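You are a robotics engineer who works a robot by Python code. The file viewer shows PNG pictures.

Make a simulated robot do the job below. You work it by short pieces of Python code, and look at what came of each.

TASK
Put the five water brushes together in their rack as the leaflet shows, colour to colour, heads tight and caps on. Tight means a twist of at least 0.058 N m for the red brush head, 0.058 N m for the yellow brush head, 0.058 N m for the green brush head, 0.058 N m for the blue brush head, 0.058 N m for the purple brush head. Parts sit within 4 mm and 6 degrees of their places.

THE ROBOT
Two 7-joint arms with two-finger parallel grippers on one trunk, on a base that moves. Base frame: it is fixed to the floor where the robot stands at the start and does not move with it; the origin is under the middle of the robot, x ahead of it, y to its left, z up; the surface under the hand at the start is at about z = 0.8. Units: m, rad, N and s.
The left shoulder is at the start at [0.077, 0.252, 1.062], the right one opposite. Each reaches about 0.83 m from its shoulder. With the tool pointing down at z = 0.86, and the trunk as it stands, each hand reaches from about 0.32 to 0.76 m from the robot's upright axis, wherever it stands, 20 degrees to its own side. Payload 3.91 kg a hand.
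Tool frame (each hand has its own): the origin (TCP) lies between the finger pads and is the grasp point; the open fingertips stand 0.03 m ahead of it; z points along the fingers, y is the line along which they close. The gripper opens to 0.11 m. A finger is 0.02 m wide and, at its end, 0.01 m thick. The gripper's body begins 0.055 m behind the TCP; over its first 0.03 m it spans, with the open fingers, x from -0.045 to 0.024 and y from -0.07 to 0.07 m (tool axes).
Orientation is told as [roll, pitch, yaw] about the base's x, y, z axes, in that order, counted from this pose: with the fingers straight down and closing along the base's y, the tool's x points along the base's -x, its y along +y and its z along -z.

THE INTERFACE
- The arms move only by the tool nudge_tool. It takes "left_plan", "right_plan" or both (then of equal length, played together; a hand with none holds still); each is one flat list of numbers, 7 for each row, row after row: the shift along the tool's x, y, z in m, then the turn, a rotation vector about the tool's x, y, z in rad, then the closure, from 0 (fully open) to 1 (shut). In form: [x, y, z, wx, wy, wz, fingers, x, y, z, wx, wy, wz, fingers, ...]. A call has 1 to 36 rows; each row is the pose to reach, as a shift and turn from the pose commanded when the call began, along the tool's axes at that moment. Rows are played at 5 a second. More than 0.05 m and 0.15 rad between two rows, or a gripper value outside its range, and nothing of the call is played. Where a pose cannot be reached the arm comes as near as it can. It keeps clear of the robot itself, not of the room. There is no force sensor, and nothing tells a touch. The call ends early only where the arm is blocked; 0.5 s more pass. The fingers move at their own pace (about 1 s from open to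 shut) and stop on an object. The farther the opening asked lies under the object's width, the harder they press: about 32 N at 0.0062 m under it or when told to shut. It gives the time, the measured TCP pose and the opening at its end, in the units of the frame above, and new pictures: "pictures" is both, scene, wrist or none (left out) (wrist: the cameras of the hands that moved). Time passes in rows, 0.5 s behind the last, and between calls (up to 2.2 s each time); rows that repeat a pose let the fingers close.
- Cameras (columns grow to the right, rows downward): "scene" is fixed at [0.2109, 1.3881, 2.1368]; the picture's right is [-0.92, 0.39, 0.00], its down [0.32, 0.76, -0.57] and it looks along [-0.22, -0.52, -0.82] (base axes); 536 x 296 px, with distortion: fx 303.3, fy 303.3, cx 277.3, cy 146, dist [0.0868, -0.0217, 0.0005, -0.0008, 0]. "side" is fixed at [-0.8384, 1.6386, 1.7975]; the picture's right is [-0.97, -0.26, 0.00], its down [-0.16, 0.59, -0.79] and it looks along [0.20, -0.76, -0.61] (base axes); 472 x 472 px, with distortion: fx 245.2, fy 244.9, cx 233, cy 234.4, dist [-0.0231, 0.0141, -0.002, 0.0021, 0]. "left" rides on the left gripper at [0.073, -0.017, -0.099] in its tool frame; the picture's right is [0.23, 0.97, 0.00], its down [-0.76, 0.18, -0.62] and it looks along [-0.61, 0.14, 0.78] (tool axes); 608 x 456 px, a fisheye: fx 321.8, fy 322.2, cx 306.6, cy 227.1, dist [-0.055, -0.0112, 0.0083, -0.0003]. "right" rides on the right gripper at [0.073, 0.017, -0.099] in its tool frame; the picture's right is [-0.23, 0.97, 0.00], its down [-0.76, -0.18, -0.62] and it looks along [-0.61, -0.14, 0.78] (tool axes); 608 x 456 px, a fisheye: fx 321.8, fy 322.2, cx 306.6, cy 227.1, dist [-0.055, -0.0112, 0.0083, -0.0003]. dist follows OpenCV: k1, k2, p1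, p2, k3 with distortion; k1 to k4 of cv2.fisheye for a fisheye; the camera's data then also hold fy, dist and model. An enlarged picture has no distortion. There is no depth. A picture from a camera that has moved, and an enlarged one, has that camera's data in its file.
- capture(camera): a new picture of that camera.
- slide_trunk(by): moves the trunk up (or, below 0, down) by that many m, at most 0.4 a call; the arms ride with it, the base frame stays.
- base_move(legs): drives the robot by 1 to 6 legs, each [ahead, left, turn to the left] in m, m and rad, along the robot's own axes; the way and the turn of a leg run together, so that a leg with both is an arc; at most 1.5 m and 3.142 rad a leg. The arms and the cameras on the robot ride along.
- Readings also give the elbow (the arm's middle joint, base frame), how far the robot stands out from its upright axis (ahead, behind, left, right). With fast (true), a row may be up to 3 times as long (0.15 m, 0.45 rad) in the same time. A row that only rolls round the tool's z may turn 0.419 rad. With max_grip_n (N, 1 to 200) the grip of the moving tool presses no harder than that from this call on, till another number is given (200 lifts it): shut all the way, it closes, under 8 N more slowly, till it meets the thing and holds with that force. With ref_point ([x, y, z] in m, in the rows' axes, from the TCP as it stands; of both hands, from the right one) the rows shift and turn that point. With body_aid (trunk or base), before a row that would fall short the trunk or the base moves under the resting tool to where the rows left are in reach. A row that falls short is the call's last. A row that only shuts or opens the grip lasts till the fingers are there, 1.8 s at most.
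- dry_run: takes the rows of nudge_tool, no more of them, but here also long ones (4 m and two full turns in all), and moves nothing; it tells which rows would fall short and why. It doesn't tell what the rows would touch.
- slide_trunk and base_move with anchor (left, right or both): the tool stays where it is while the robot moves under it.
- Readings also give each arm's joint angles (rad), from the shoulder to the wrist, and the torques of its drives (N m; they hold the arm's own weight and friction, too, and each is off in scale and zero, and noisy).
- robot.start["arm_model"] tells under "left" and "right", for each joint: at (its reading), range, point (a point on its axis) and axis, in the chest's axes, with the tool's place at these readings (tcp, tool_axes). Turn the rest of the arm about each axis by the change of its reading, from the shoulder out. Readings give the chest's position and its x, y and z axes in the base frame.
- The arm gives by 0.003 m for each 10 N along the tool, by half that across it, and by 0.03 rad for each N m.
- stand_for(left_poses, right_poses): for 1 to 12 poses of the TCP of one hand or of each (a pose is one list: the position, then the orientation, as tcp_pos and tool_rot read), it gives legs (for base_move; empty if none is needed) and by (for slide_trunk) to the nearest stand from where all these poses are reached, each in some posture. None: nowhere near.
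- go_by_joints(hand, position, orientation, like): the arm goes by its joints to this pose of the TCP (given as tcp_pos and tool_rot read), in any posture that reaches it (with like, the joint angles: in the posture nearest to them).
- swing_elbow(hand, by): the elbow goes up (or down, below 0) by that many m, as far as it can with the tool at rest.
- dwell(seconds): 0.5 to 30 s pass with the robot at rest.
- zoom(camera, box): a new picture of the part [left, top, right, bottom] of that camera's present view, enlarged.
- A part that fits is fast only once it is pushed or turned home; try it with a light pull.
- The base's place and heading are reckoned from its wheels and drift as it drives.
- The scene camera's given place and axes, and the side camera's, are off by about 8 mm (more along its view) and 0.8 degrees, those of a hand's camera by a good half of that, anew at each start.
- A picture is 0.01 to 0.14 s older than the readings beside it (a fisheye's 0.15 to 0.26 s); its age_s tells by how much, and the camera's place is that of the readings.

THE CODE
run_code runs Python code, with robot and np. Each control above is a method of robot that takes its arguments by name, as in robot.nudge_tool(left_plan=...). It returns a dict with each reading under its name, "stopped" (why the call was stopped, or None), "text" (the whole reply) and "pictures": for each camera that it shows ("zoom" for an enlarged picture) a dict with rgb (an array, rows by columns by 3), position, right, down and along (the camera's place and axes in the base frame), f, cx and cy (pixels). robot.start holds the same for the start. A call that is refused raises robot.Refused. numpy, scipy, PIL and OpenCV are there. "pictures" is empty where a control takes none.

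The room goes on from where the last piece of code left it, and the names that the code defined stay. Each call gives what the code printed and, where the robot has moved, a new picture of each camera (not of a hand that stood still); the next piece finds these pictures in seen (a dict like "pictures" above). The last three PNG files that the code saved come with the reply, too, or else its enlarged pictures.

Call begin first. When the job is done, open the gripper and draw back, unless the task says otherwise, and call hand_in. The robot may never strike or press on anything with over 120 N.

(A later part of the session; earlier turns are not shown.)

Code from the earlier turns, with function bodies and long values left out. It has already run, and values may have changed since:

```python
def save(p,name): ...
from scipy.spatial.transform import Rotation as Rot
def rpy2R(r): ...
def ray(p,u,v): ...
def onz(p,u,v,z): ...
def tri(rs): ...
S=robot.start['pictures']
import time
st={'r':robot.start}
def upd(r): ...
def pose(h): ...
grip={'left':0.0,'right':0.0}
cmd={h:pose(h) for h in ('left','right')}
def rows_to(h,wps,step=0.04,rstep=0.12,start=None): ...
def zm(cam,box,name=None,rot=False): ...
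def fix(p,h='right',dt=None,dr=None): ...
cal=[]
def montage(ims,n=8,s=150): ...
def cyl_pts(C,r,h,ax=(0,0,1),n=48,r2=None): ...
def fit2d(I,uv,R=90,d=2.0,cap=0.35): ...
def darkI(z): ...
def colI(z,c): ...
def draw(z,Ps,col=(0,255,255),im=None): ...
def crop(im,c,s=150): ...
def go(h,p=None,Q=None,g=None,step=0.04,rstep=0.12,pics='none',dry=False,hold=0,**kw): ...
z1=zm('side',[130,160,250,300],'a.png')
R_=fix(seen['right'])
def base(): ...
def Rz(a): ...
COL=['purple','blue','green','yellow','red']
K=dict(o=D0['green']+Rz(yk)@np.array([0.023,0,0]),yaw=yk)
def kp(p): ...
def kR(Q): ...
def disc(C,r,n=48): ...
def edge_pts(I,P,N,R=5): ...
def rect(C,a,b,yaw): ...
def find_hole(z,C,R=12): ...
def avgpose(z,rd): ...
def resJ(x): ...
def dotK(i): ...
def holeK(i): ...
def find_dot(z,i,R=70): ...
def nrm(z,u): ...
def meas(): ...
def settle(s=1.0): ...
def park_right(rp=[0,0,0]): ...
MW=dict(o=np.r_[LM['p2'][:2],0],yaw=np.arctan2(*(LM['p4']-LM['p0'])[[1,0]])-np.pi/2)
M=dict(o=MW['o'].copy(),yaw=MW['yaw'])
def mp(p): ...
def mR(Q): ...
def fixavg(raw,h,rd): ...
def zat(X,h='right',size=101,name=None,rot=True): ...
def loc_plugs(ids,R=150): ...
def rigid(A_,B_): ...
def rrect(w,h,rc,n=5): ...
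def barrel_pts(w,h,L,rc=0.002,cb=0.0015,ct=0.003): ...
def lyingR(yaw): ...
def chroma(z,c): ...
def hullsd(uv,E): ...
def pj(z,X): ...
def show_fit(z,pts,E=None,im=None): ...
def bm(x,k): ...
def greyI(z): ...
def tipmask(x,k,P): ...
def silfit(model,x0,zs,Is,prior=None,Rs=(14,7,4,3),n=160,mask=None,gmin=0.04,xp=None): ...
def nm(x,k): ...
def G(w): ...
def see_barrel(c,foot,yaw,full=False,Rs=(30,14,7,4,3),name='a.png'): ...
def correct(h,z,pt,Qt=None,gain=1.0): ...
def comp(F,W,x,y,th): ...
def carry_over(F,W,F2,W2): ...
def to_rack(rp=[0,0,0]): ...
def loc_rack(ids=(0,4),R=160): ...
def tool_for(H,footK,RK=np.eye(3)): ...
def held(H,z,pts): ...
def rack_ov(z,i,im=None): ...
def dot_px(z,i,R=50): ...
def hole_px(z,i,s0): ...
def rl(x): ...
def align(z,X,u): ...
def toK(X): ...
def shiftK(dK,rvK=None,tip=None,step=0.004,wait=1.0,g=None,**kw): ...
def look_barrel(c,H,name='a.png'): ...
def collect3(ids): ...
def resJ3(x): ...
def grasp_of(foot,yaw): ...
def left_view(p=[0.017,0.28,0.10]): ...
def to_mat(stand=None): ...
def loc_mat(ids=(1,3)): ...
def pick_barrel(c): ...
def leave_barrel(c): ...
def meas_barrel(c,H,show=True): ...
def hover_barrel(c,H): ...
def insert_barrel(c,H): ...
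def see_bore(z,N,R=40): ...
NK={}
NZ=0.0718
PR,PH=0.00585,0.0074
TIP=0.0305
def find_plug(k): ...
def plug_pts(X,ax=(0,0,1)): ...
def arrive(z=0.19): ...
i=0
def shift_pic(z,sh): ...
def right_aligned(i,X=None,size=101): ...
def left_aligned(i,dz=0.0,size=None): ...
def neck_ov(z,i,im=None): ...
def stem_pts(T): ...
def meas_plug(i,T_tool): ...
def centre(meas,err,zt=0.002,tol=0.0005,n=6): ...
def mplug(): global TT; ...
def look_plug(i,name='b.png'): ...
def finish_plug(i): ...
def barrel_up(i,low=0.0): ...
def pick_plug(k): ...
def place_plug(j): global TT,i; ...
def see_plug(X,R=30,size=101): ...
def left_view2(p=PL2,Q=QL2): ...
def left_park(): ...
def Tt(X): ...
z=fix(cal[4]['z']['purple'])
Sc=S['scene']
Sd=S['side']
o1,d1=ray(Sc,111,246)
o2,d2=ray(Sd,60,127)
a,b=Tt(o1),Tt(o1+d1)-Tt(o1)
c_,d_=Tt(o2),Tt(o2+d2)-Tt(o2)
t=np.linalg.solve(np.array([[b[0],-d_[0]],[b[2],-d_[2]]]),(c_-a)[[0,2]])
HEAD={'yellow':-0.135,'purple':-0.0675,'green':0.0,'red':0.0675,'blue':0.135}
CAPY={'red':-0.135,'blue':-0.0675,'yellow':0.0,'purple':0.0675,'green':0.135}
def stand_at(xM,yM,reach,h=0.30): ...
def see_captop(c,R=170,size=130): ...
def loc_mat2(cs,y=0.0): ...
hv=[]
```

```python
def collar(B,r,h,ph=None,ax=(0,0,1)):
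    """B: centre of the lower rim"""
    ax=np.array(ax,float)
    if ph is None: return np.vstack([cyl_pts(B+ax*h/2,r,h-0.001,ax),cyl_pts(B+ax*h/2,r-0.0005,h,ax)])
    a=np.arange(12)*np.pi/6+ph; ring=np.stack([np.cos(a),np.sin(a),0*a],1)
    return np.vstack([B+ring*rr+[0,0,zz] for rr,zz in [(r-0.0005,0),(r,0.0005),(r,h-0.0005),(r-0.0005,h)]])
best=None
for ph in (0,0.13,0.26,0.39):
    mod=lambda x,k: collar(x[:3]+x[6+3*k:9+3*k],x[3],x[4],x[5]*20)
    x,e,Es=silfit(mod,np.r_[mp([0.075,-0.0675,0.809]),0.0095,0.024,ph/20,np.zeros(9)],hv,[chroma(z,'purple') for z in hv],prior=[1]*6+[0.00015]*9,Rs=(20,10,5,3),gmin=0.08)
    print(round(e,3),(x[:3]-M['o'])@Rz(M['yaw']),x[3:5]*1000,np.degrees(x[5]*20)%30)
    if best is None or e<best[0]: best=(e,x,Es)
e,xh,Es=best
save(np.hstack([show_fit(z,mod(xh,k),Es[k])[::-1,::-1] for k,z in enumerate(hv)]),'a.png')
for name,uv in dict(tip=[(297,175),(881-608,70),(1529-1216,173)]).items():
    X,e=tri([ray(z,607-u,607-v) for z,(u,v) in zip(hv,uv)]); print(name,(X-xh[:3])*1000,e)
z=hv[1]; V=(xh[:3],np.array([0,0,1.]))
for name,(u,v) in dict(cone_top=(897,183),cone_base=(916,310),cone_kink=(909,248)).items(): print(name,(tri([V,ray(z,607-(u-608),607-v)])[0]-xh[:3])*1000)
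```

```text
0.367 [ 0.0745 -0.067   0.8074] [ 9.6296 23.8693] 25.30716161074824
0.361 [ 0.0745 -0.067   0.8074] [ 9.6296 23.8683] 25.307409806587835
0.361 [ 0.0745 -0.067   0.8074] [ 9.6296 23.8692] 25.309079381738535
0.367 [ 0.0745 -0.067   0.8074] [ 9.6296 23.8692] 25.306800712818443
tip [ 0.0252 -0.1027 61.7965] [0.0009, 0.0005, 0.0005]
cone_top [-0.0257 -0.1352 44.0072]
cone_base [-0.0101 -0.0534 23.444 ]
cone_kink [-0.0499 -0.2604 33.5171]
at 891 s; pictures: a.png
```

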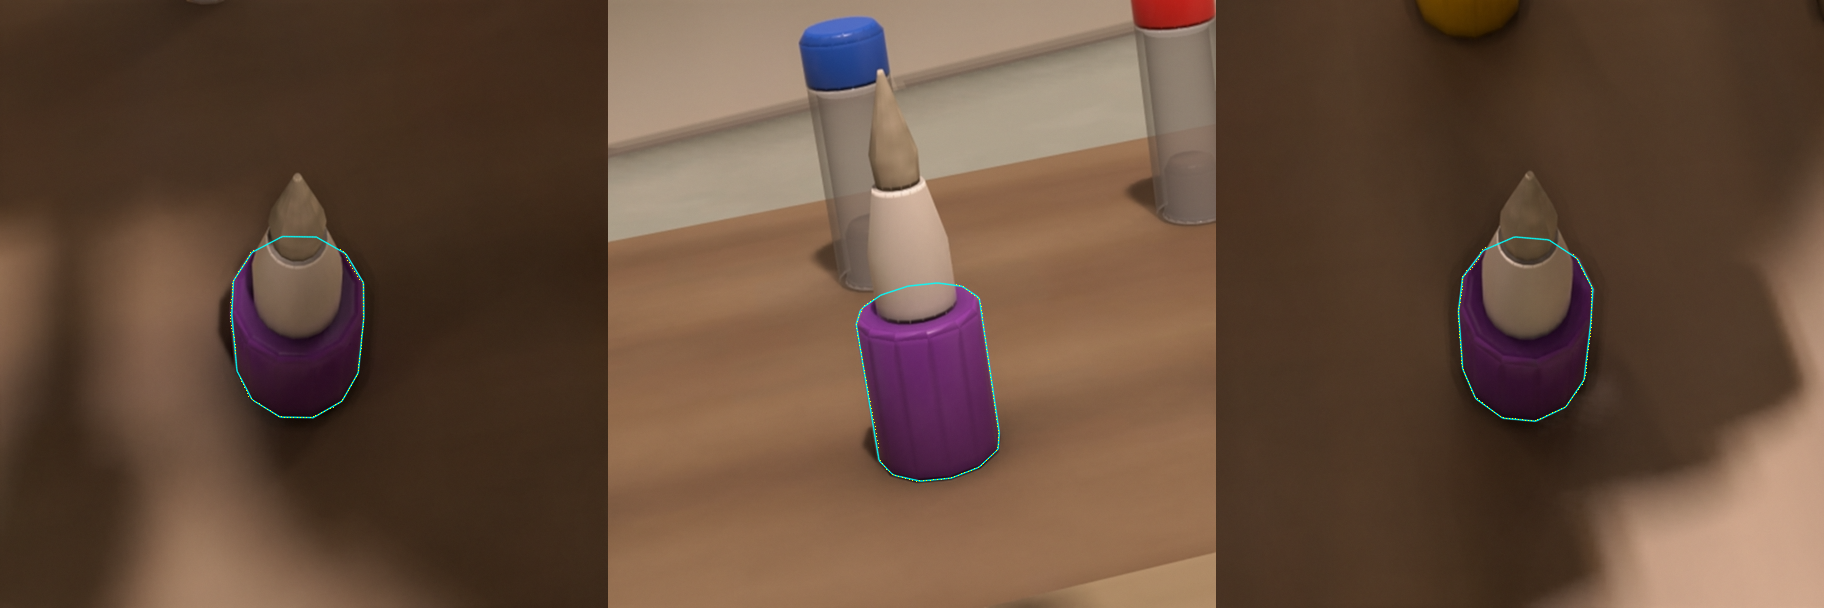

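```python
CR,CH,HZ=0.00963,0.0239,0.8077; GH=np.array([0,0,0.007+TIP])
def see_collar(c,B,ph=None,Rs=(20,10,5,3),size=110):
    z=zat(B+[0,0,0.015],size=size); I=chroma(z,c)
    s,scl,sc,P=fit2d(I,pj(z,collar(B,CR-0.0002,CH)),R=70,cap=0.25); B1=onz(z,*(pj(z,B)[0]+s),B[2])
    mod=lambda x,k: collar(np.r_[x[:2],B[2]],CR,CH,x[2]*20); best=None
    for p0 in ((0,0.17,0.35) if ph is None else (ph,)):
        x,e,Es=silfit(mod,np.r_[B1[:2],p0/20],[z],[I],Rs=(7,4,3),gmin=0.06)
        if best is None or e<best[0]: best=(e,x,Es)
    e,x,Es=best; Bn=np.r_[x[:2],B[2]]; save(show_fit(z,mod(x,0),Es[0])[::-1,::-1].copy(),'a.png')
    print(c,'collar seen',((Bn-B)*1000).round(1),'phase',round(np.degrees(x[2]*20)%30,1),'fit',round(e,2),round(sc,2)); assert e<1.3
    return Bn,x[2]*20,z
def pick_head(c,force=10):
    B=mp([0.0745,HEAD[c],HZ]); Qd=mR(rpy2R([0,0,0]))
    d=go('right',B+GH,Qd,dry=True); assert d.startswith('every'),d
    go('right',g=G(0.036)); go('right',B+[0,0,0.125],Qd); go('right',B+[0,0,0.10],Qd); settle()
    B,ph,z=see_collar(c,B)
    yaw=M['yaw']+((ph+np.pi/12-M['yaw']+np.pi/12)%(np.pi/6)-np.pi/12); Qg=rpy2R([0,0,yaw]); print('yaw',np.degrees(yaw-M['yaw']))
    p,Q=correct('right',z,B+[0,0,0.10],Qg); go('right',p,Q); go('right',p+[0,0,GH[2]+0.008-0.10],Q,step=0.012); settle()
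    for it in range(5):
        B,ph,z=see_collar(c,B,ph); d=B+GH-z['tcp']; print('  to go',(d*1000).round(2))
        if it and np.abs(d[:2]).max()<0.0007 and abs(d[2])<0.0012: break
        p,Q=correct('right',z,B+GH,None,gain=1 if it==0 else 0.7); go('right',p,Q,step=0.005); settle()
    assert np.abs(d).max()<0.0015
    H=dict(t=z['Q'].T@(B-z['tcp']))
    go('right',g=1.0,max_grip_n=force); settle(); w=st['r']['right_grip_width']; assert 0.016<w<0.0205,w
    go('right',cmd['right'][0]+[0,0,0.025],step=0.004); go('right',cmd['right'][0]+[0,0,0.07],step=0.02); settle(0.6); print('w',w,st['r']['right_grip_width'],H)
    p,Q=pose('right'); z=zat(p+Q@(H['t']-[0,0,0.02]),size=130)
    save(show_fit(z,collar(z['tcp']+z['Q']@(H['t']*[1,0,1]),CR-0.0002,CH))[::-1,::-1].copy(),'b.png')
    return H
c='purple'; HH=pick_head(c)
```

```text
purple collar seen [0.4 0.9 0. ] phase 24.6 fit 0.42 0.77
yaw -14.614703944257844
purple collar seen [-0.6 -0.2  0. ] phase 23.8 fit 0.46 0.61
  to go [ 0.18  0.34 -6.85]
purple collar seen [-0.1 -0.5  0. ] phase 24.1 fit 0.63 0.6
  to go [-0.2   0.74 -1.42]
purple collar seen [-0.4  0.2  0. ] phase 23.4 fit 0.8 0.6
  to go [-0.2   0.68 -0.36]
w 0.0184 0.0184 {'t': array([0.0004, 0.0007, 0.0379])}
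at 910 s; pictures: scene, right, side, a.png, b.png
```

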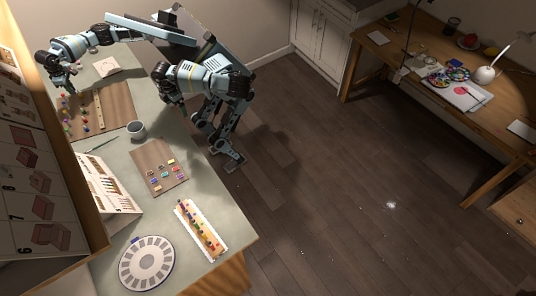

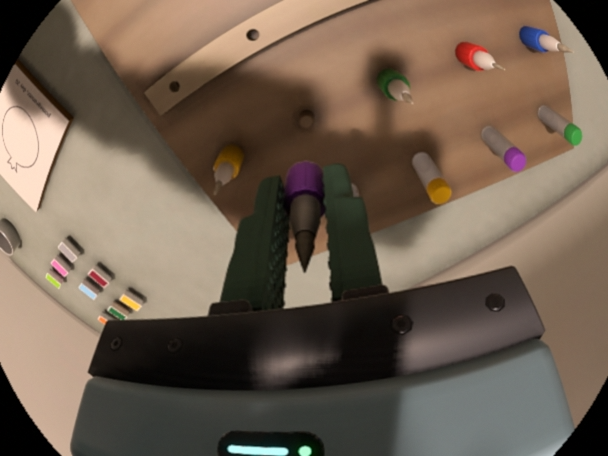

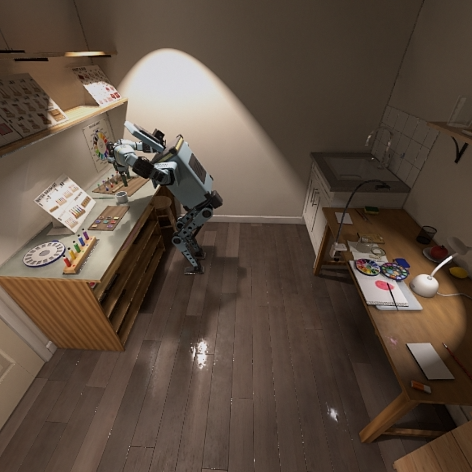

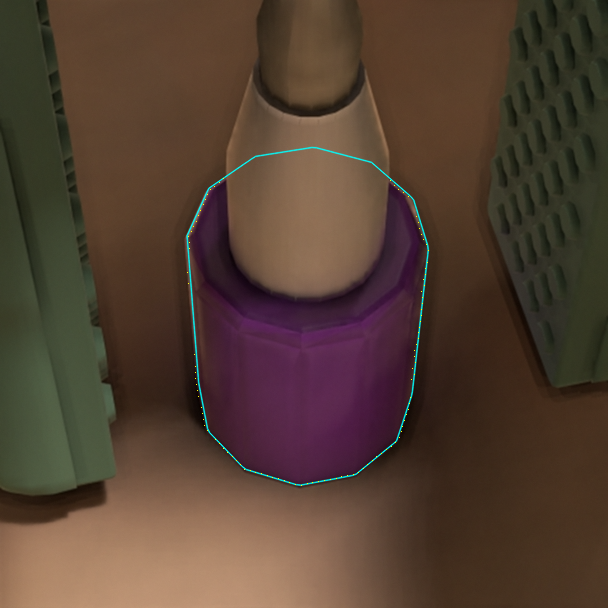

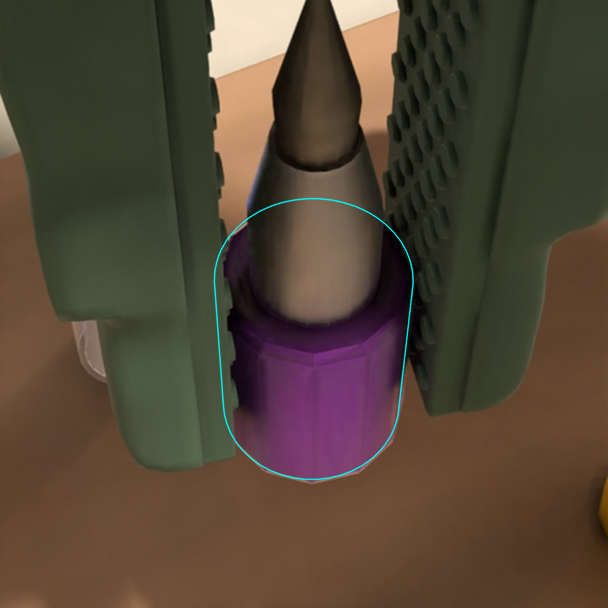

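```python
PH2=0.0080
def plug2(N): 
    X=N+[0,0,PH2/2]; return np.vstack([cyl_pts(X,PR+0.0001,PH2-0.0012),cyl_pts(X,PR-0.0006,PH2)])
def refresh_neck(i):
    N=kp(NK[i]); z=right_aligned(i,N+[0,0,0.004],90); s,scl,sc,P=fit2d(darkI(z),pj(z,plug2(N)),R=40)
    C=N+[0,0,PH2/2]; X=onz(z,*(pj(z,C)[0]+s),C[2]); print('plug top moved',((X-C)@Rz(K['yaw'])*1000).round(2),round(sc,2),round(scl,1)); assert sc>0.5
    NK[i]=toK(X)-[0,0,PH2/2]; save(draw(z,[P])[::-1,::-1].copy(),'c.png')
def left_on_plug(i,dz=0.01,size=None):
    zl=left_aligned(i,dz,size); N=kp(NK[i]); C=N+[0,0,PH2/2]
    s,scl,sc,P=fit2d(darkI(zl),pj(zl,plug2(N)),R=12)
    if sc<0.5: print('weak plug',sc); return zl
    return align(zl,C,pj(zl,C)[0]+s)
def meas_head(c,Bt):
    i=COL.index(c); N=kp(NK[i]); zr=right_aligned(i,N+[0,0,0.015],110); zl=left_on_plug(i)
    B0=zr['tcp']+zr['Q']@Bt; ex=Rz(K['yaw'])[:,0]
    mod=lambda x,k: collar(B0+ex*x[0]+[0,0,x[1]],CR-0.0002,CH)
    def mask(x,k,P):
        u=pj(zl,[B0+ex*x[0]+[0,0,x[1]+h] for h in (0,0.005)]); return (P-u[1])@(u[0]-u[1])>0
    x,e,Es=silfit(mod,np.zeros(2),[zl],[chroma(zl,c)],prior=[0.003,0.003],Rs=(12,7,4,3),mask=mask,n=240)
    B=B0+ex*x[0]+[0,0,x[1]]; err=toK(B)-NK[i]-[0,0,PH2]
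    print('rim-plugtop mm',(err*1000).round(2),'left corr',(x*1000).round(2),'fit',round(e,2),len(Es[0]))
    save(np.hstack([show_fit(zr,plug2(N),im=show_fit(zr,collar(B,CR-0.0002,CH)))[::-1,::-1],show_fit(zl,plug2(N),im=show_fit(zl,mod(x,0),Es[0]))[::-1,::-1]]),'a.png')
    return err,zr['Q'].T@(B-zr['tcp'])
def hover_head(c):
    global BT,i
    i=COL.index(c); arrive(0.21); Qd=kR(rpy2R([0,0,0])); BT=HH['t']*[1,0,1]
    go('right',kp(NK[i]+[0,0,0.125]),Qd); go('right',kp(NK[i]+[0,0,PH2+0.04+BT[2]]),Qd,step=0.02); settle(); refresh_neck(i)
    go('right',kp(NK[i]+[0,0,PH2+0.007+BT[2]]),Qd,step=0.01); settle()
    return mhead()
def mhead():
    global BT
    e,b=meas_head(c,BT); BT=(BT+b)/2; return e
SB=(-0.205,0.825,0.305)
err=hover_head(c); print(BT)
```

```text
base [-0.1646  0.8709  0.175 ] t 922.0
dot 0 1.0 6.85 [6.9 3.2 0. ]
dot 4 0.99 6.79 [8.4 4.3 0. ]
rack [0.3795 0.7974 0.8389] 9.92 0.38
plug top moved [ 0.25 -0.3   0.  ] 0.99 -0.9
rim-plugtop mm [0.37 0.55 9.  ] left corr [-0.15  0.58] fit 0.23 81
[ 0.0005 -0.      0.0376]
at 934 s; pictures: scene, right, left, side, c.png, a.png
```

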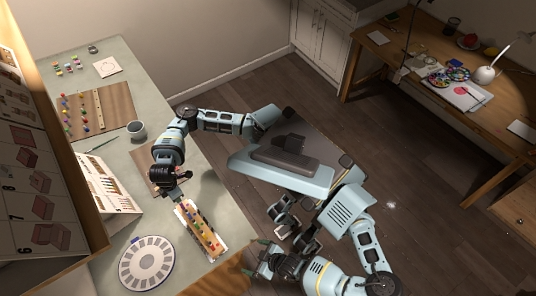

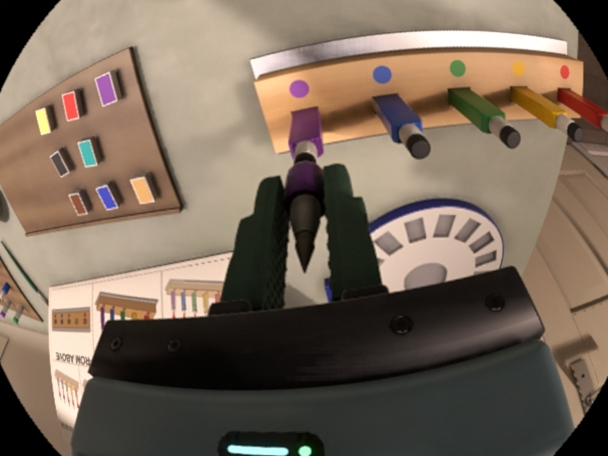

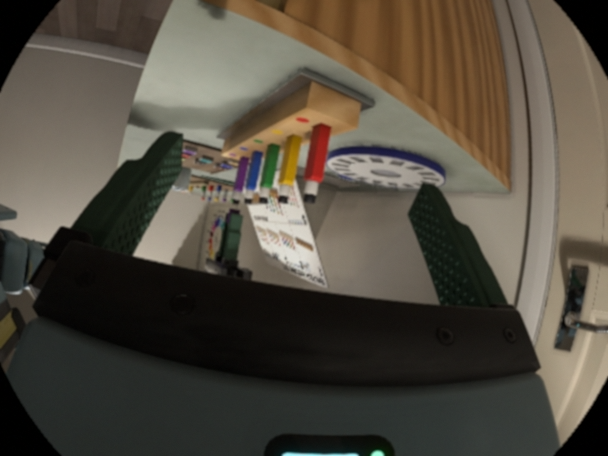

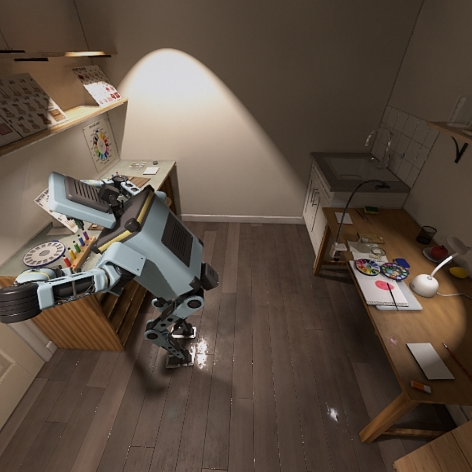

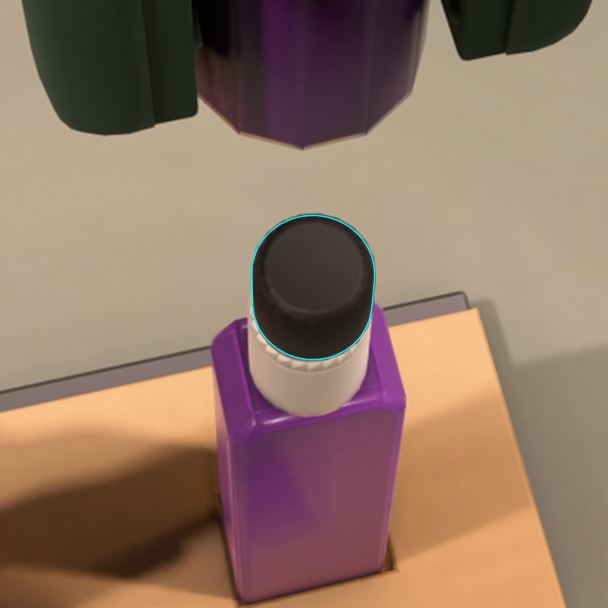

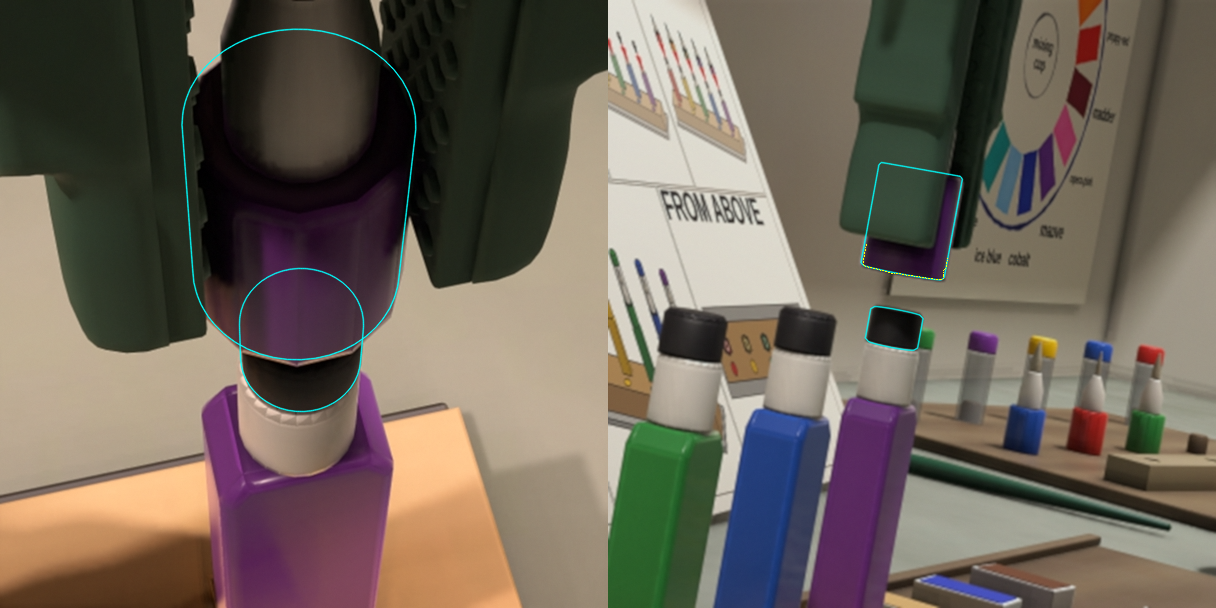

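```python
def tq7(n=20):
    v=[]
    for k in range(n): v.append(settle(0.5)['right_joint torques'][6])
    return np.array(v)
def turn(a,dz=0.0,rstep=0.1,wait=0.6,**kw):
    """clockwise seen from above by a, about the held part's axis"""
    p,Q=cmd['right']; off=np.array([BT[0],0,0]); n=max(1,int(np.ceil(abs(a)/rstep))); wps=[]
    for k in range(1,n+1):
        Qk=Q@Rot.from_rotvec([0,0,a*k/n]).as_matrix(); wps.append((p+Q@off-Qk@off+[0,0,dz*k/n],Qk,grip['right']))
    rows,end=rows_to('right',wps,0.04,0.41); assert len(rows)<=36
    r=upd(robot.nudge_tool(right_plan=[float(v) for r_ in rows for v in r_],pictures='none',**kw)); cmd['right']=end
    pm,Qm=pose('right'); er=Rot.from_matrix(Qm.T@end[1]).as_rotvec()
    if r.get('stopped') or np.linalg.norm(er)>0.05: print('TURN OFF',er,r['text'][-400:])
    if wait: settle(wait)
    return r
t0=time.time()
for a in (0.2,0.2,0.03,-0.2,-0.23):
    r=turn(a); v=tq7(14); print(a,'at end',r['right_joint torques'][6],'mean',v.mean().round(3),'sd',v.std().round(3),v, st['r']['right_joint angles'][6])
print(time.time()-t0)
```

```text
0.2 at end -0.03 mean 0.011 sd 0.03 [ 0.01  0.    0.02  0.04  0.04  0.07  0.    0.   -0.02  0.01  0.05 -0.02  0.01 -0.05] -2.094
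0.2 at end 0.05 mean -0.014 sd 0.029 [ 0.02  0.   -0.05  0.03 -0.05 -0.03 -0.05 -0.03  0.03  0.   -0.02  0.01 -0.05  0.  ] -1.895
0.03 at end -0.03 mean -0.001 sd 0.033 [-0.01  0.07 -0.05  0.02  0.01 -0.02 -0.02  0.    0.03 -0.05 -0.05  0.01  0.02  0.02] -1.868
-0.2 at end 0.0 mean 0.007 sd 0.046 [-0.05  0.   -0.01  0.04  0.05  0.08 -0.05  0.02 -0.01  0.   -0.01 -0.03 -0.04  0.11] -2.058
-0.23 at end -0.04 mean -0.004 sd 0.041 [ 0.01  0.06 -0.02 -0.07  0.   -0.05  0.03 -0.05 -0.02  0.07 -0.01  0.05 -0.02 -0.03] -2.29
41.86757469177246
at 977 s; pictures: scene, side
```

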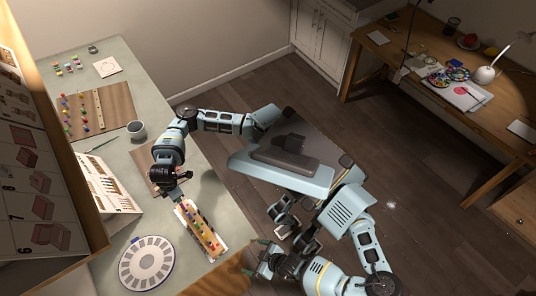

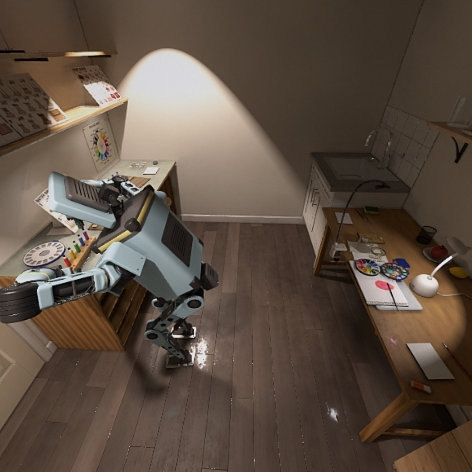

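```python
err=centre(mhead,mhead(),tol=0.0006,n=5)
def look_head(c,name='b.png',right=True):
    i=COL.index(c); N=kp(NK[i]); zl=left_aligned(i,0.005)
    if right: zr=right_aligned(i,N+[0,0,0.005],110)
    else: zr=zat(N+[0,0,0.005],size=110)
    B0=zr['tcp']+zr['Q']@BT; F=toK(B0)-NK[i]; Fc=toK(cmd['right'][0]+cmd['right'][1]@BT)-NK[i]
    print('rim-necktop',(F*1000).round(2),'commanded',(Fc*1000).round(2),st['r']['right_joint torques'],st['r']['right_grip_width'])
    save(np.hstack([show_fit(zr,collar(B0,CR-0.0002,CH))[::-1,::-1],zl['rgb'][::-1,::-1]]),name); return F,Fc
F,Fc=look_head(c); d0=(F-Fc)[2]
shiftK([0,0,-0.006],step=0.0015); F,Fc=look_head(c,'b.png')
if (F-Fc)[2]-d0<0.0018:
    shiftK([0,0,-0.006],step=0.0015); F,Fc=look_head(c,'c.png')
```

```text
rim-plugtop mm [-0.36  1.38  8.45] left corr [ 0.2  -0.69] fit 0.22 81
rim-plugtop mm [0.67 0.43 2.48] left corr [-0.2  0.1] fit 0.16 81
rim-plugtop mm [ 0.39 -0.47  1.29] left corr [0.04 1.03] fit 2.12 81
rim-necktop [ 0.37 -0.47  8.78] commanded [-0.59 -1.68  8.72] [13.61, -0.92, 7.62, -0.42, 0.17, 0.36, 0.01] 0.0184
rim-necktop [ 0.1  -0.29  4.53] commanded [-0.59 -1.68  2.72] [13.63, -0.84, 8.14, -0.38, 0.12, 0.19, 0.09] 0.0184
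rim-necktop [ 0.1   0.17 -0.09] commanded [-0.59 -1.68 -3.28] [11.57, -0.87, 6.99, 0.45, 0.01, 0.27, 0.03] 0.0184
at 984 s; pictures: scene, right, side, a.png, b.png, c.png
```

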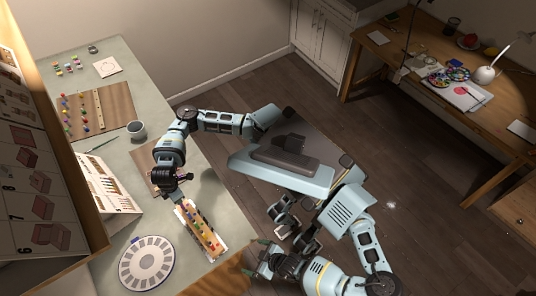

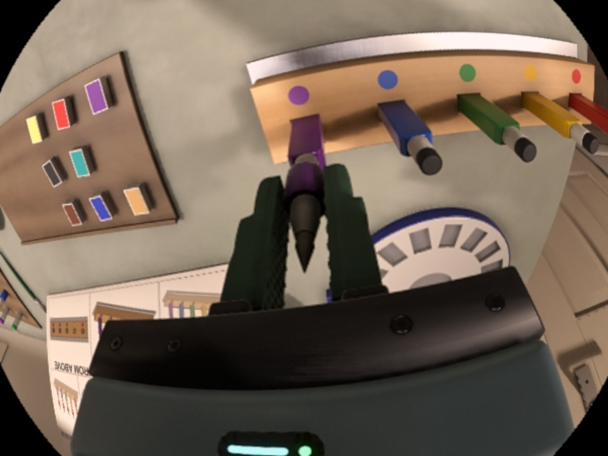

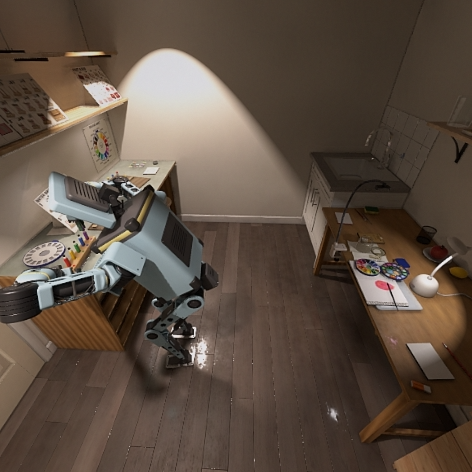

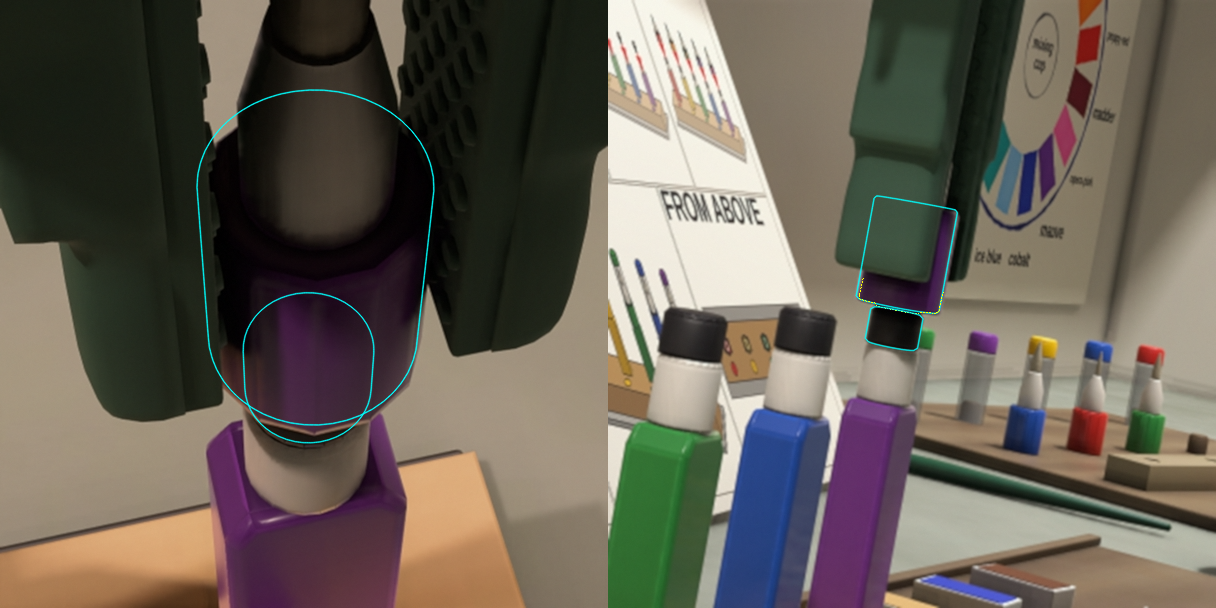

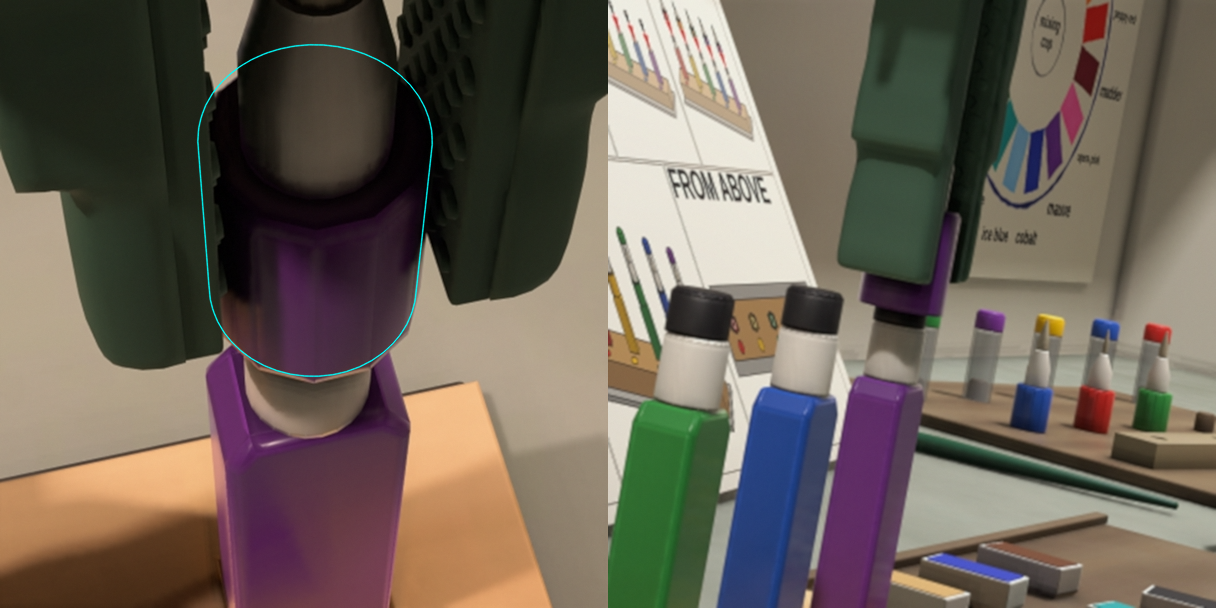

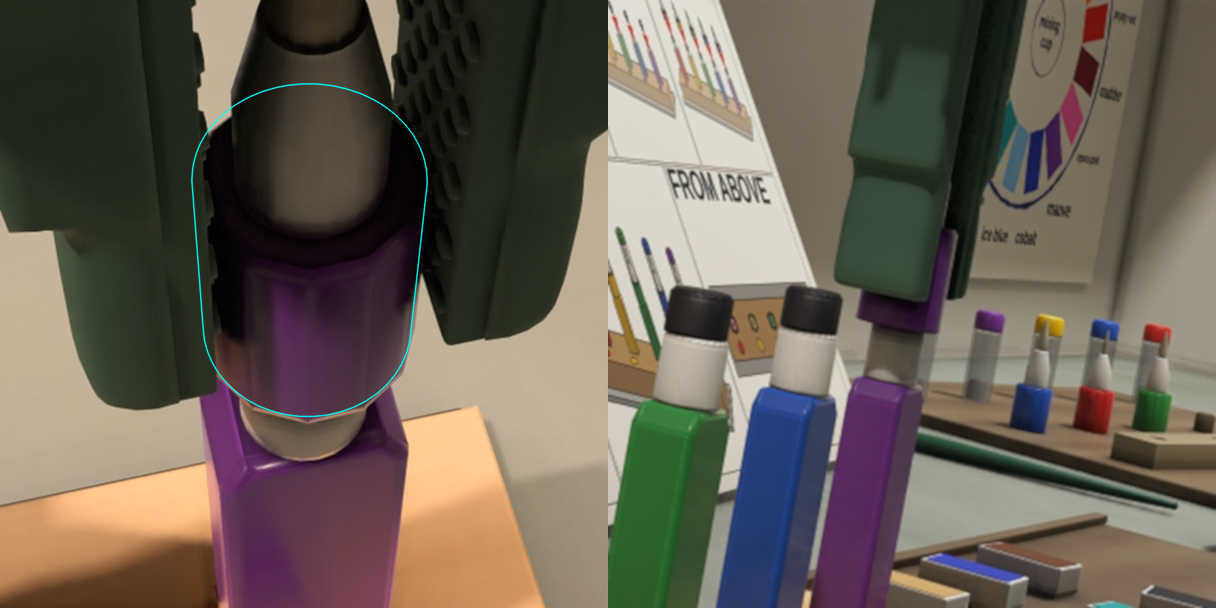

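```python
shiftK([0,0.0003,-0.0025],step=0.001); F,Fc=look_head(c,'b.png')
```

```text
rim-necktop [-0.15  0.13 -0.31] commanded [-0.59 -1.38 -5.78] [10.29, -0.93, 5.15, -0.52, 0.01, 0.26, 0.0] 0.0184
at 986 s; pictures: scene, side, b.png
```

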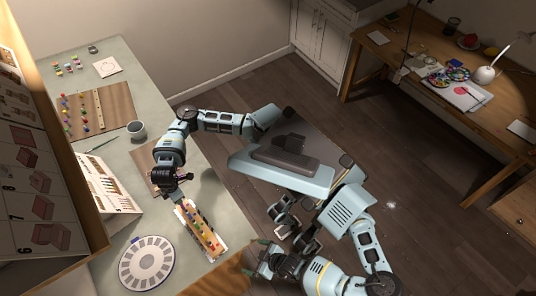

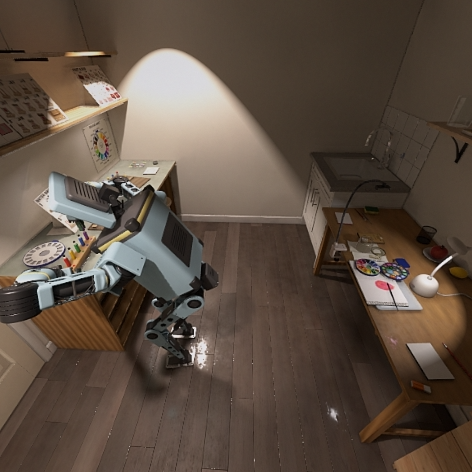

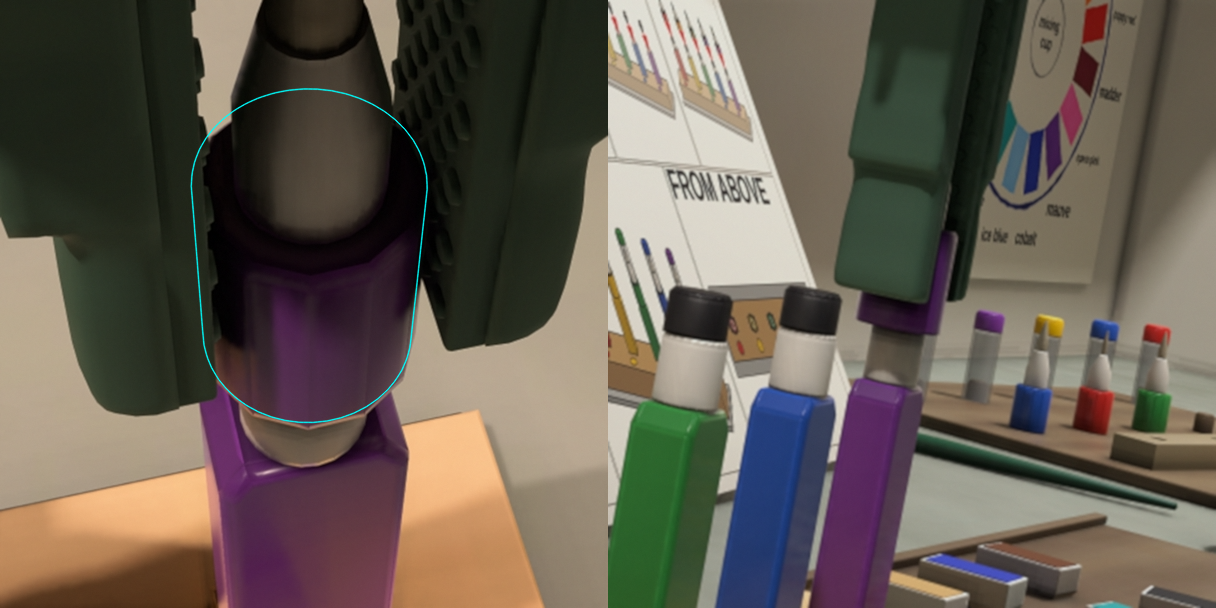

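```python
def gap(c,guess,name=None):
    i=COL.index(c); N=kp(NK[i]); zl=left_aligned(i,0.0); I=chroma(zl,c); ex=Rz(K['yaw'])[:,0]
    mod=lambda x,k: collar(N+ex*x[0]+[0,0,x[1]],CR-0.0002,CH)
    def mask(x,k,P):
        u=pj(zl,[N+ex*x[0]+[0,0,x[1]+h] for h in (0,0.004)]); return (P-u[1])@(u[0]-u[1])>0
    x,e,Es=silfit(mod,np.array([0,guess]),[zl],[I],prior=[0.002,0.004],Rs=(12,7,4,3),mask=mask,n=240)
    im=crop(show_fit(zl,mod(x,0),Es[0]),pj(zl,N)[0],300)[::-1,::-1]
    return x,e,im
def report(tag,n=6):
    global GZ
    x,e,im=gap(c,GZ); GZ=x[1]; IMS.append(im); v=tq7(n); r=st['r']
    print(tag,'rim',(x*1000).round(2),'fit',round(e,2),'tcp rim',round((toK(pose('right')[0])[2]-BT[2]-NZ)*1000,1),'cmd rim',round((toK(cmd['right'][0])[2]-BT[2]-NZ)*1000,1),'j1',r['right_joint torques'][0],'twist',v.mean().round(3),'w',r['right_grip_width'],'j7',r['right_joint angles'][6])
    return v.mean()
IMS=[]; GZ=-0.001
shiftK([0,0,0.002]); report('start',4)
tot=0
for k in range(4):
    turn(np.pi/6,-0.0002); tot+=30; t=report(tot,4)
    if abs(t)>0.08: break
save(montage(IMS,5,300),'a.png')
```

```text
start rim [ 1.22 -0.11] fit 0.46 tcp rim -1.0 cmd rim -3.8 j1 12.15 twist 0.005 w 0.0184 j7 -2.29
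30 rim [ 0.93 -2.76] fit 0.62 tcp rim -1.3 cmd rim -4.0 j1 13.29 twist -0.02 w 0.0183 j7 -1.778
60 rim [ 0.84 -3.26] fit 0.62 tcp rim -1.7 cmd rim -4.2 j1 14.03 twist -0.015 w 0.0183 j7 -1.25
90 rim [-0.08 -2.82] fit 0.47 tcp rim -1.4 cmd rim -4.4 j1 13.56 twist -0.03 w 0.0183 j7 -0.731
120 rim [ 0.08 -3.83] fit 0.46 tcp rim -4.2 cmd rim -4.6 j1 13.77 twist -0.01 w 0.0183 j7 -0.206
at 1006 s; pictures: scene, right, side, a.png
```

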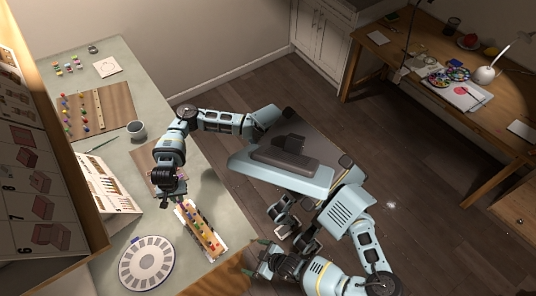

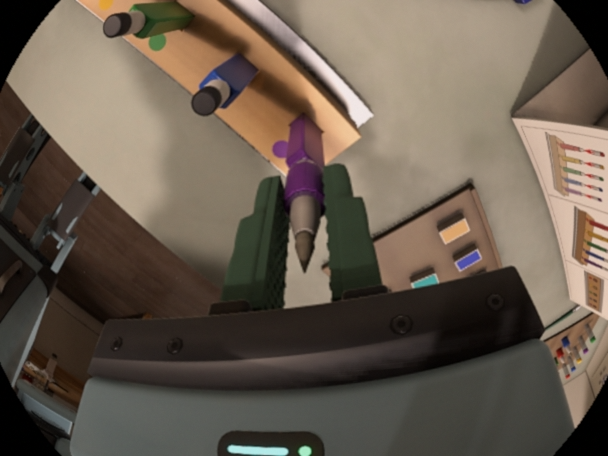

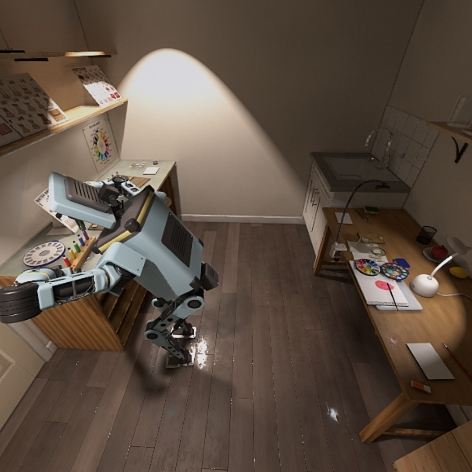

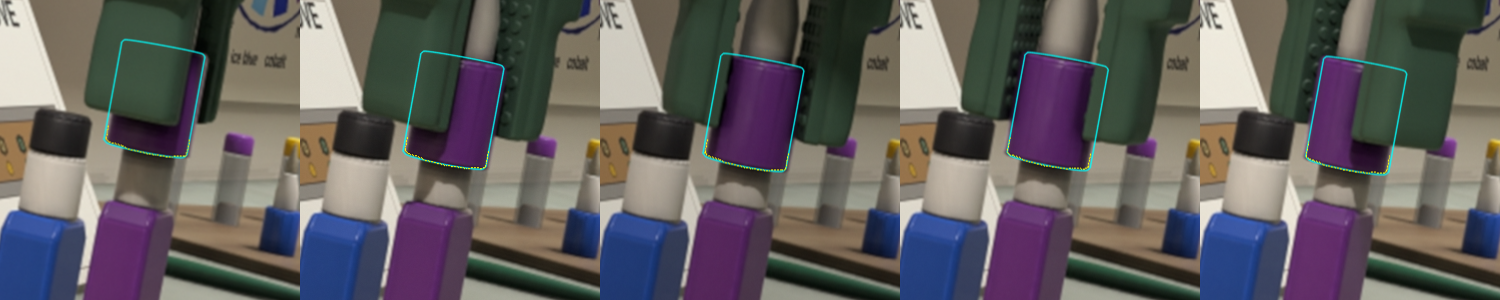

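```python
IMS=[]
for k in range(5):
    shiftK([0,0,-0.002],step=0.001); GZ-=0.001; report('down',3)
    if GZ-(toK(cmd['right'][0])[2]-BT[2]-NZ)>0.003: break
save(montage(IMS,5,300),'a.png')
```

```text
down rim [ 0.16 -5.14] fit 0.46 tcp rim -5.0 cmd rim -6.6 j1 13.68 twist -0.007 w 0.0183 j7 -0.206
down rim [ 0.13 -7.16] fit 0.46 tcp rim -7.4 cmd rim -8.6 j1 13.5 twist 0.053 w 0.0183 j7 -0.206
down rim [-0.23 -8.58] fit 0.5 tcp rim -8.6 cmd rim -10.6 j1 12.3 twist -0.027 w 0.0183 j7 -0.204
down rim [-0.21 -8.58] fit 0.51 tcp rim -8.7 cmd rim -12.6 j1 11.27 twist -0.04 w 0.0183 j7 -0.204
at 1019 s; pictures: scene, right, side, a.png
```

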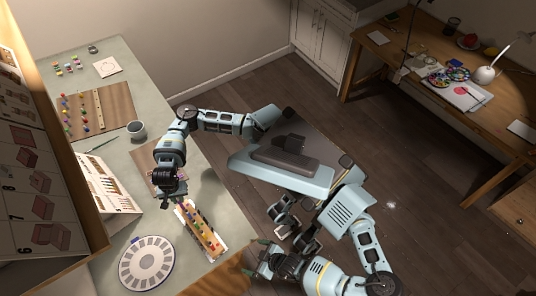

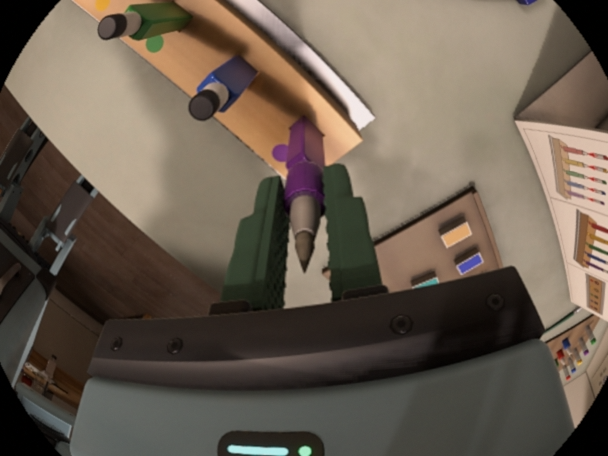

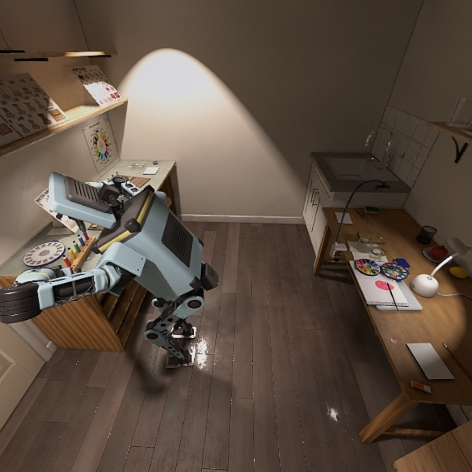

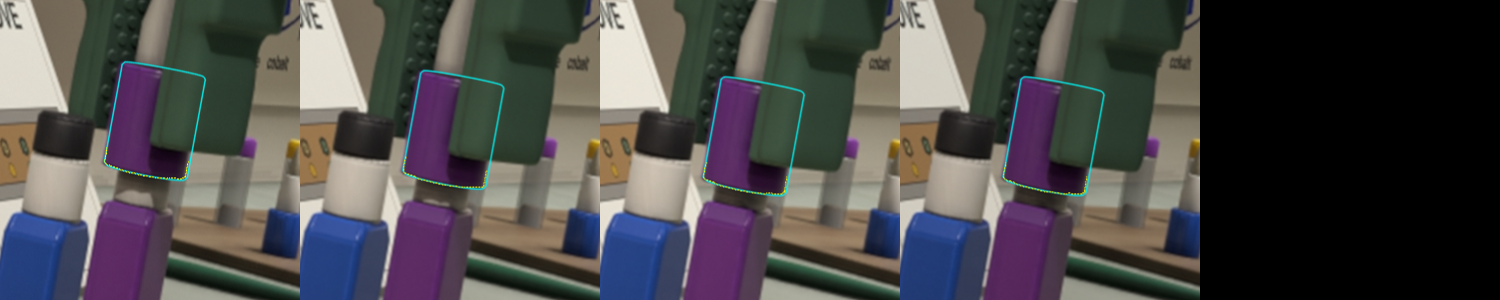

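```python
IMS=[]; shiftK([0,0,0.001],wait=0.3); tot=0
for k in range(5):
    turn(np.pi/6,-0.00025); tot+=30; t=report(tot,6)
    if abs(t)>0.06: break
save(montage(IMS,5,300),'a.png')
```

```text
Traceback (most recent call last):
  File "code84", line 2, in <module>
    IMS=[]; shiftK([0,0,0.001],wait=0.3); tot=0
            ~~~~~~^^^^^^^^^^^^^^^^^^^^^^
  File "code38", line 8, in shiftK
    if wait: r=settle(wait)
               ~~~~~~^^^^^^
  File "code28", line 2, in settle
    def settle(s=1.0): return upd(robot.dwell(seconds=s))
                                  ~~~~~~~~~~~^^^^^^^^^^^
Refused: 0.3 is not a number from 0.5 to 30
at 1019 s; pictures: scene, side
```

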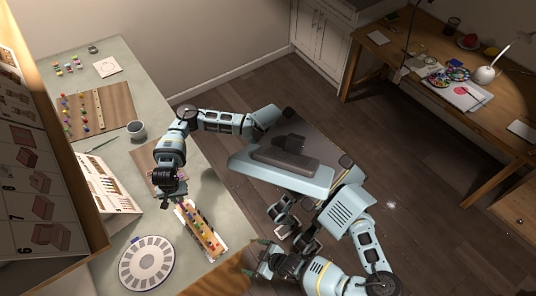

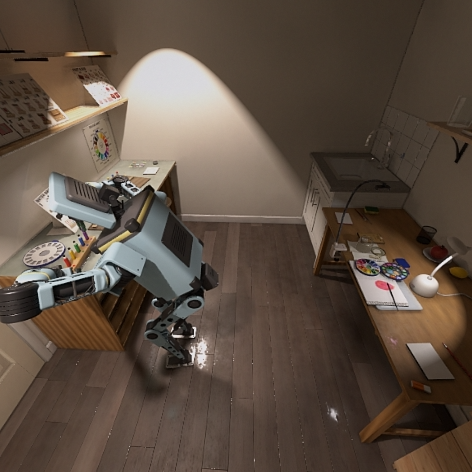

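```python
IMS=[]; tot=0
for k in range(5):
    turn(np.pi/6,-0.00025); tot+=30; t=report(tot,6)
    if abs(t)>0.06: break
save(montage(IMS,5,300),'a.png')
```

```text
30 rim [-0.17 -8.31] fit 0.52 tcp rim -9.3 cmd rim -11.8 j1 11.94 twist 0.038 w 0.0183 j7 0.323
60 rim [ 0.84 -8.44] fit 0.51 tcp rim -9.5 cmd rim -12.1 j1 11.89 twist -0.005 w 0.0183 j7 0.846
90 rim [ 0.87 -8.82] fit 0.39 tcp rim -9.6 cmd rim -12.3 j1 11.76 twist 0.018 w 0.0183 j7 1.37
120 rim [ 0.8  -9.14] fit 0.5 tcp rim -9.7 cmd rim -12.6 j1 11.72 twist -0.038 w 0.0183 j7 1.892
150 rim [-0.37 -9.29] fit 0.48 tcp rim -9.4 cmd rim -12.8 j1 11.09 twist -0.002 w 0.0183 j7 2.412
at 1045 s; pictures: scene, right, side, a.png
```

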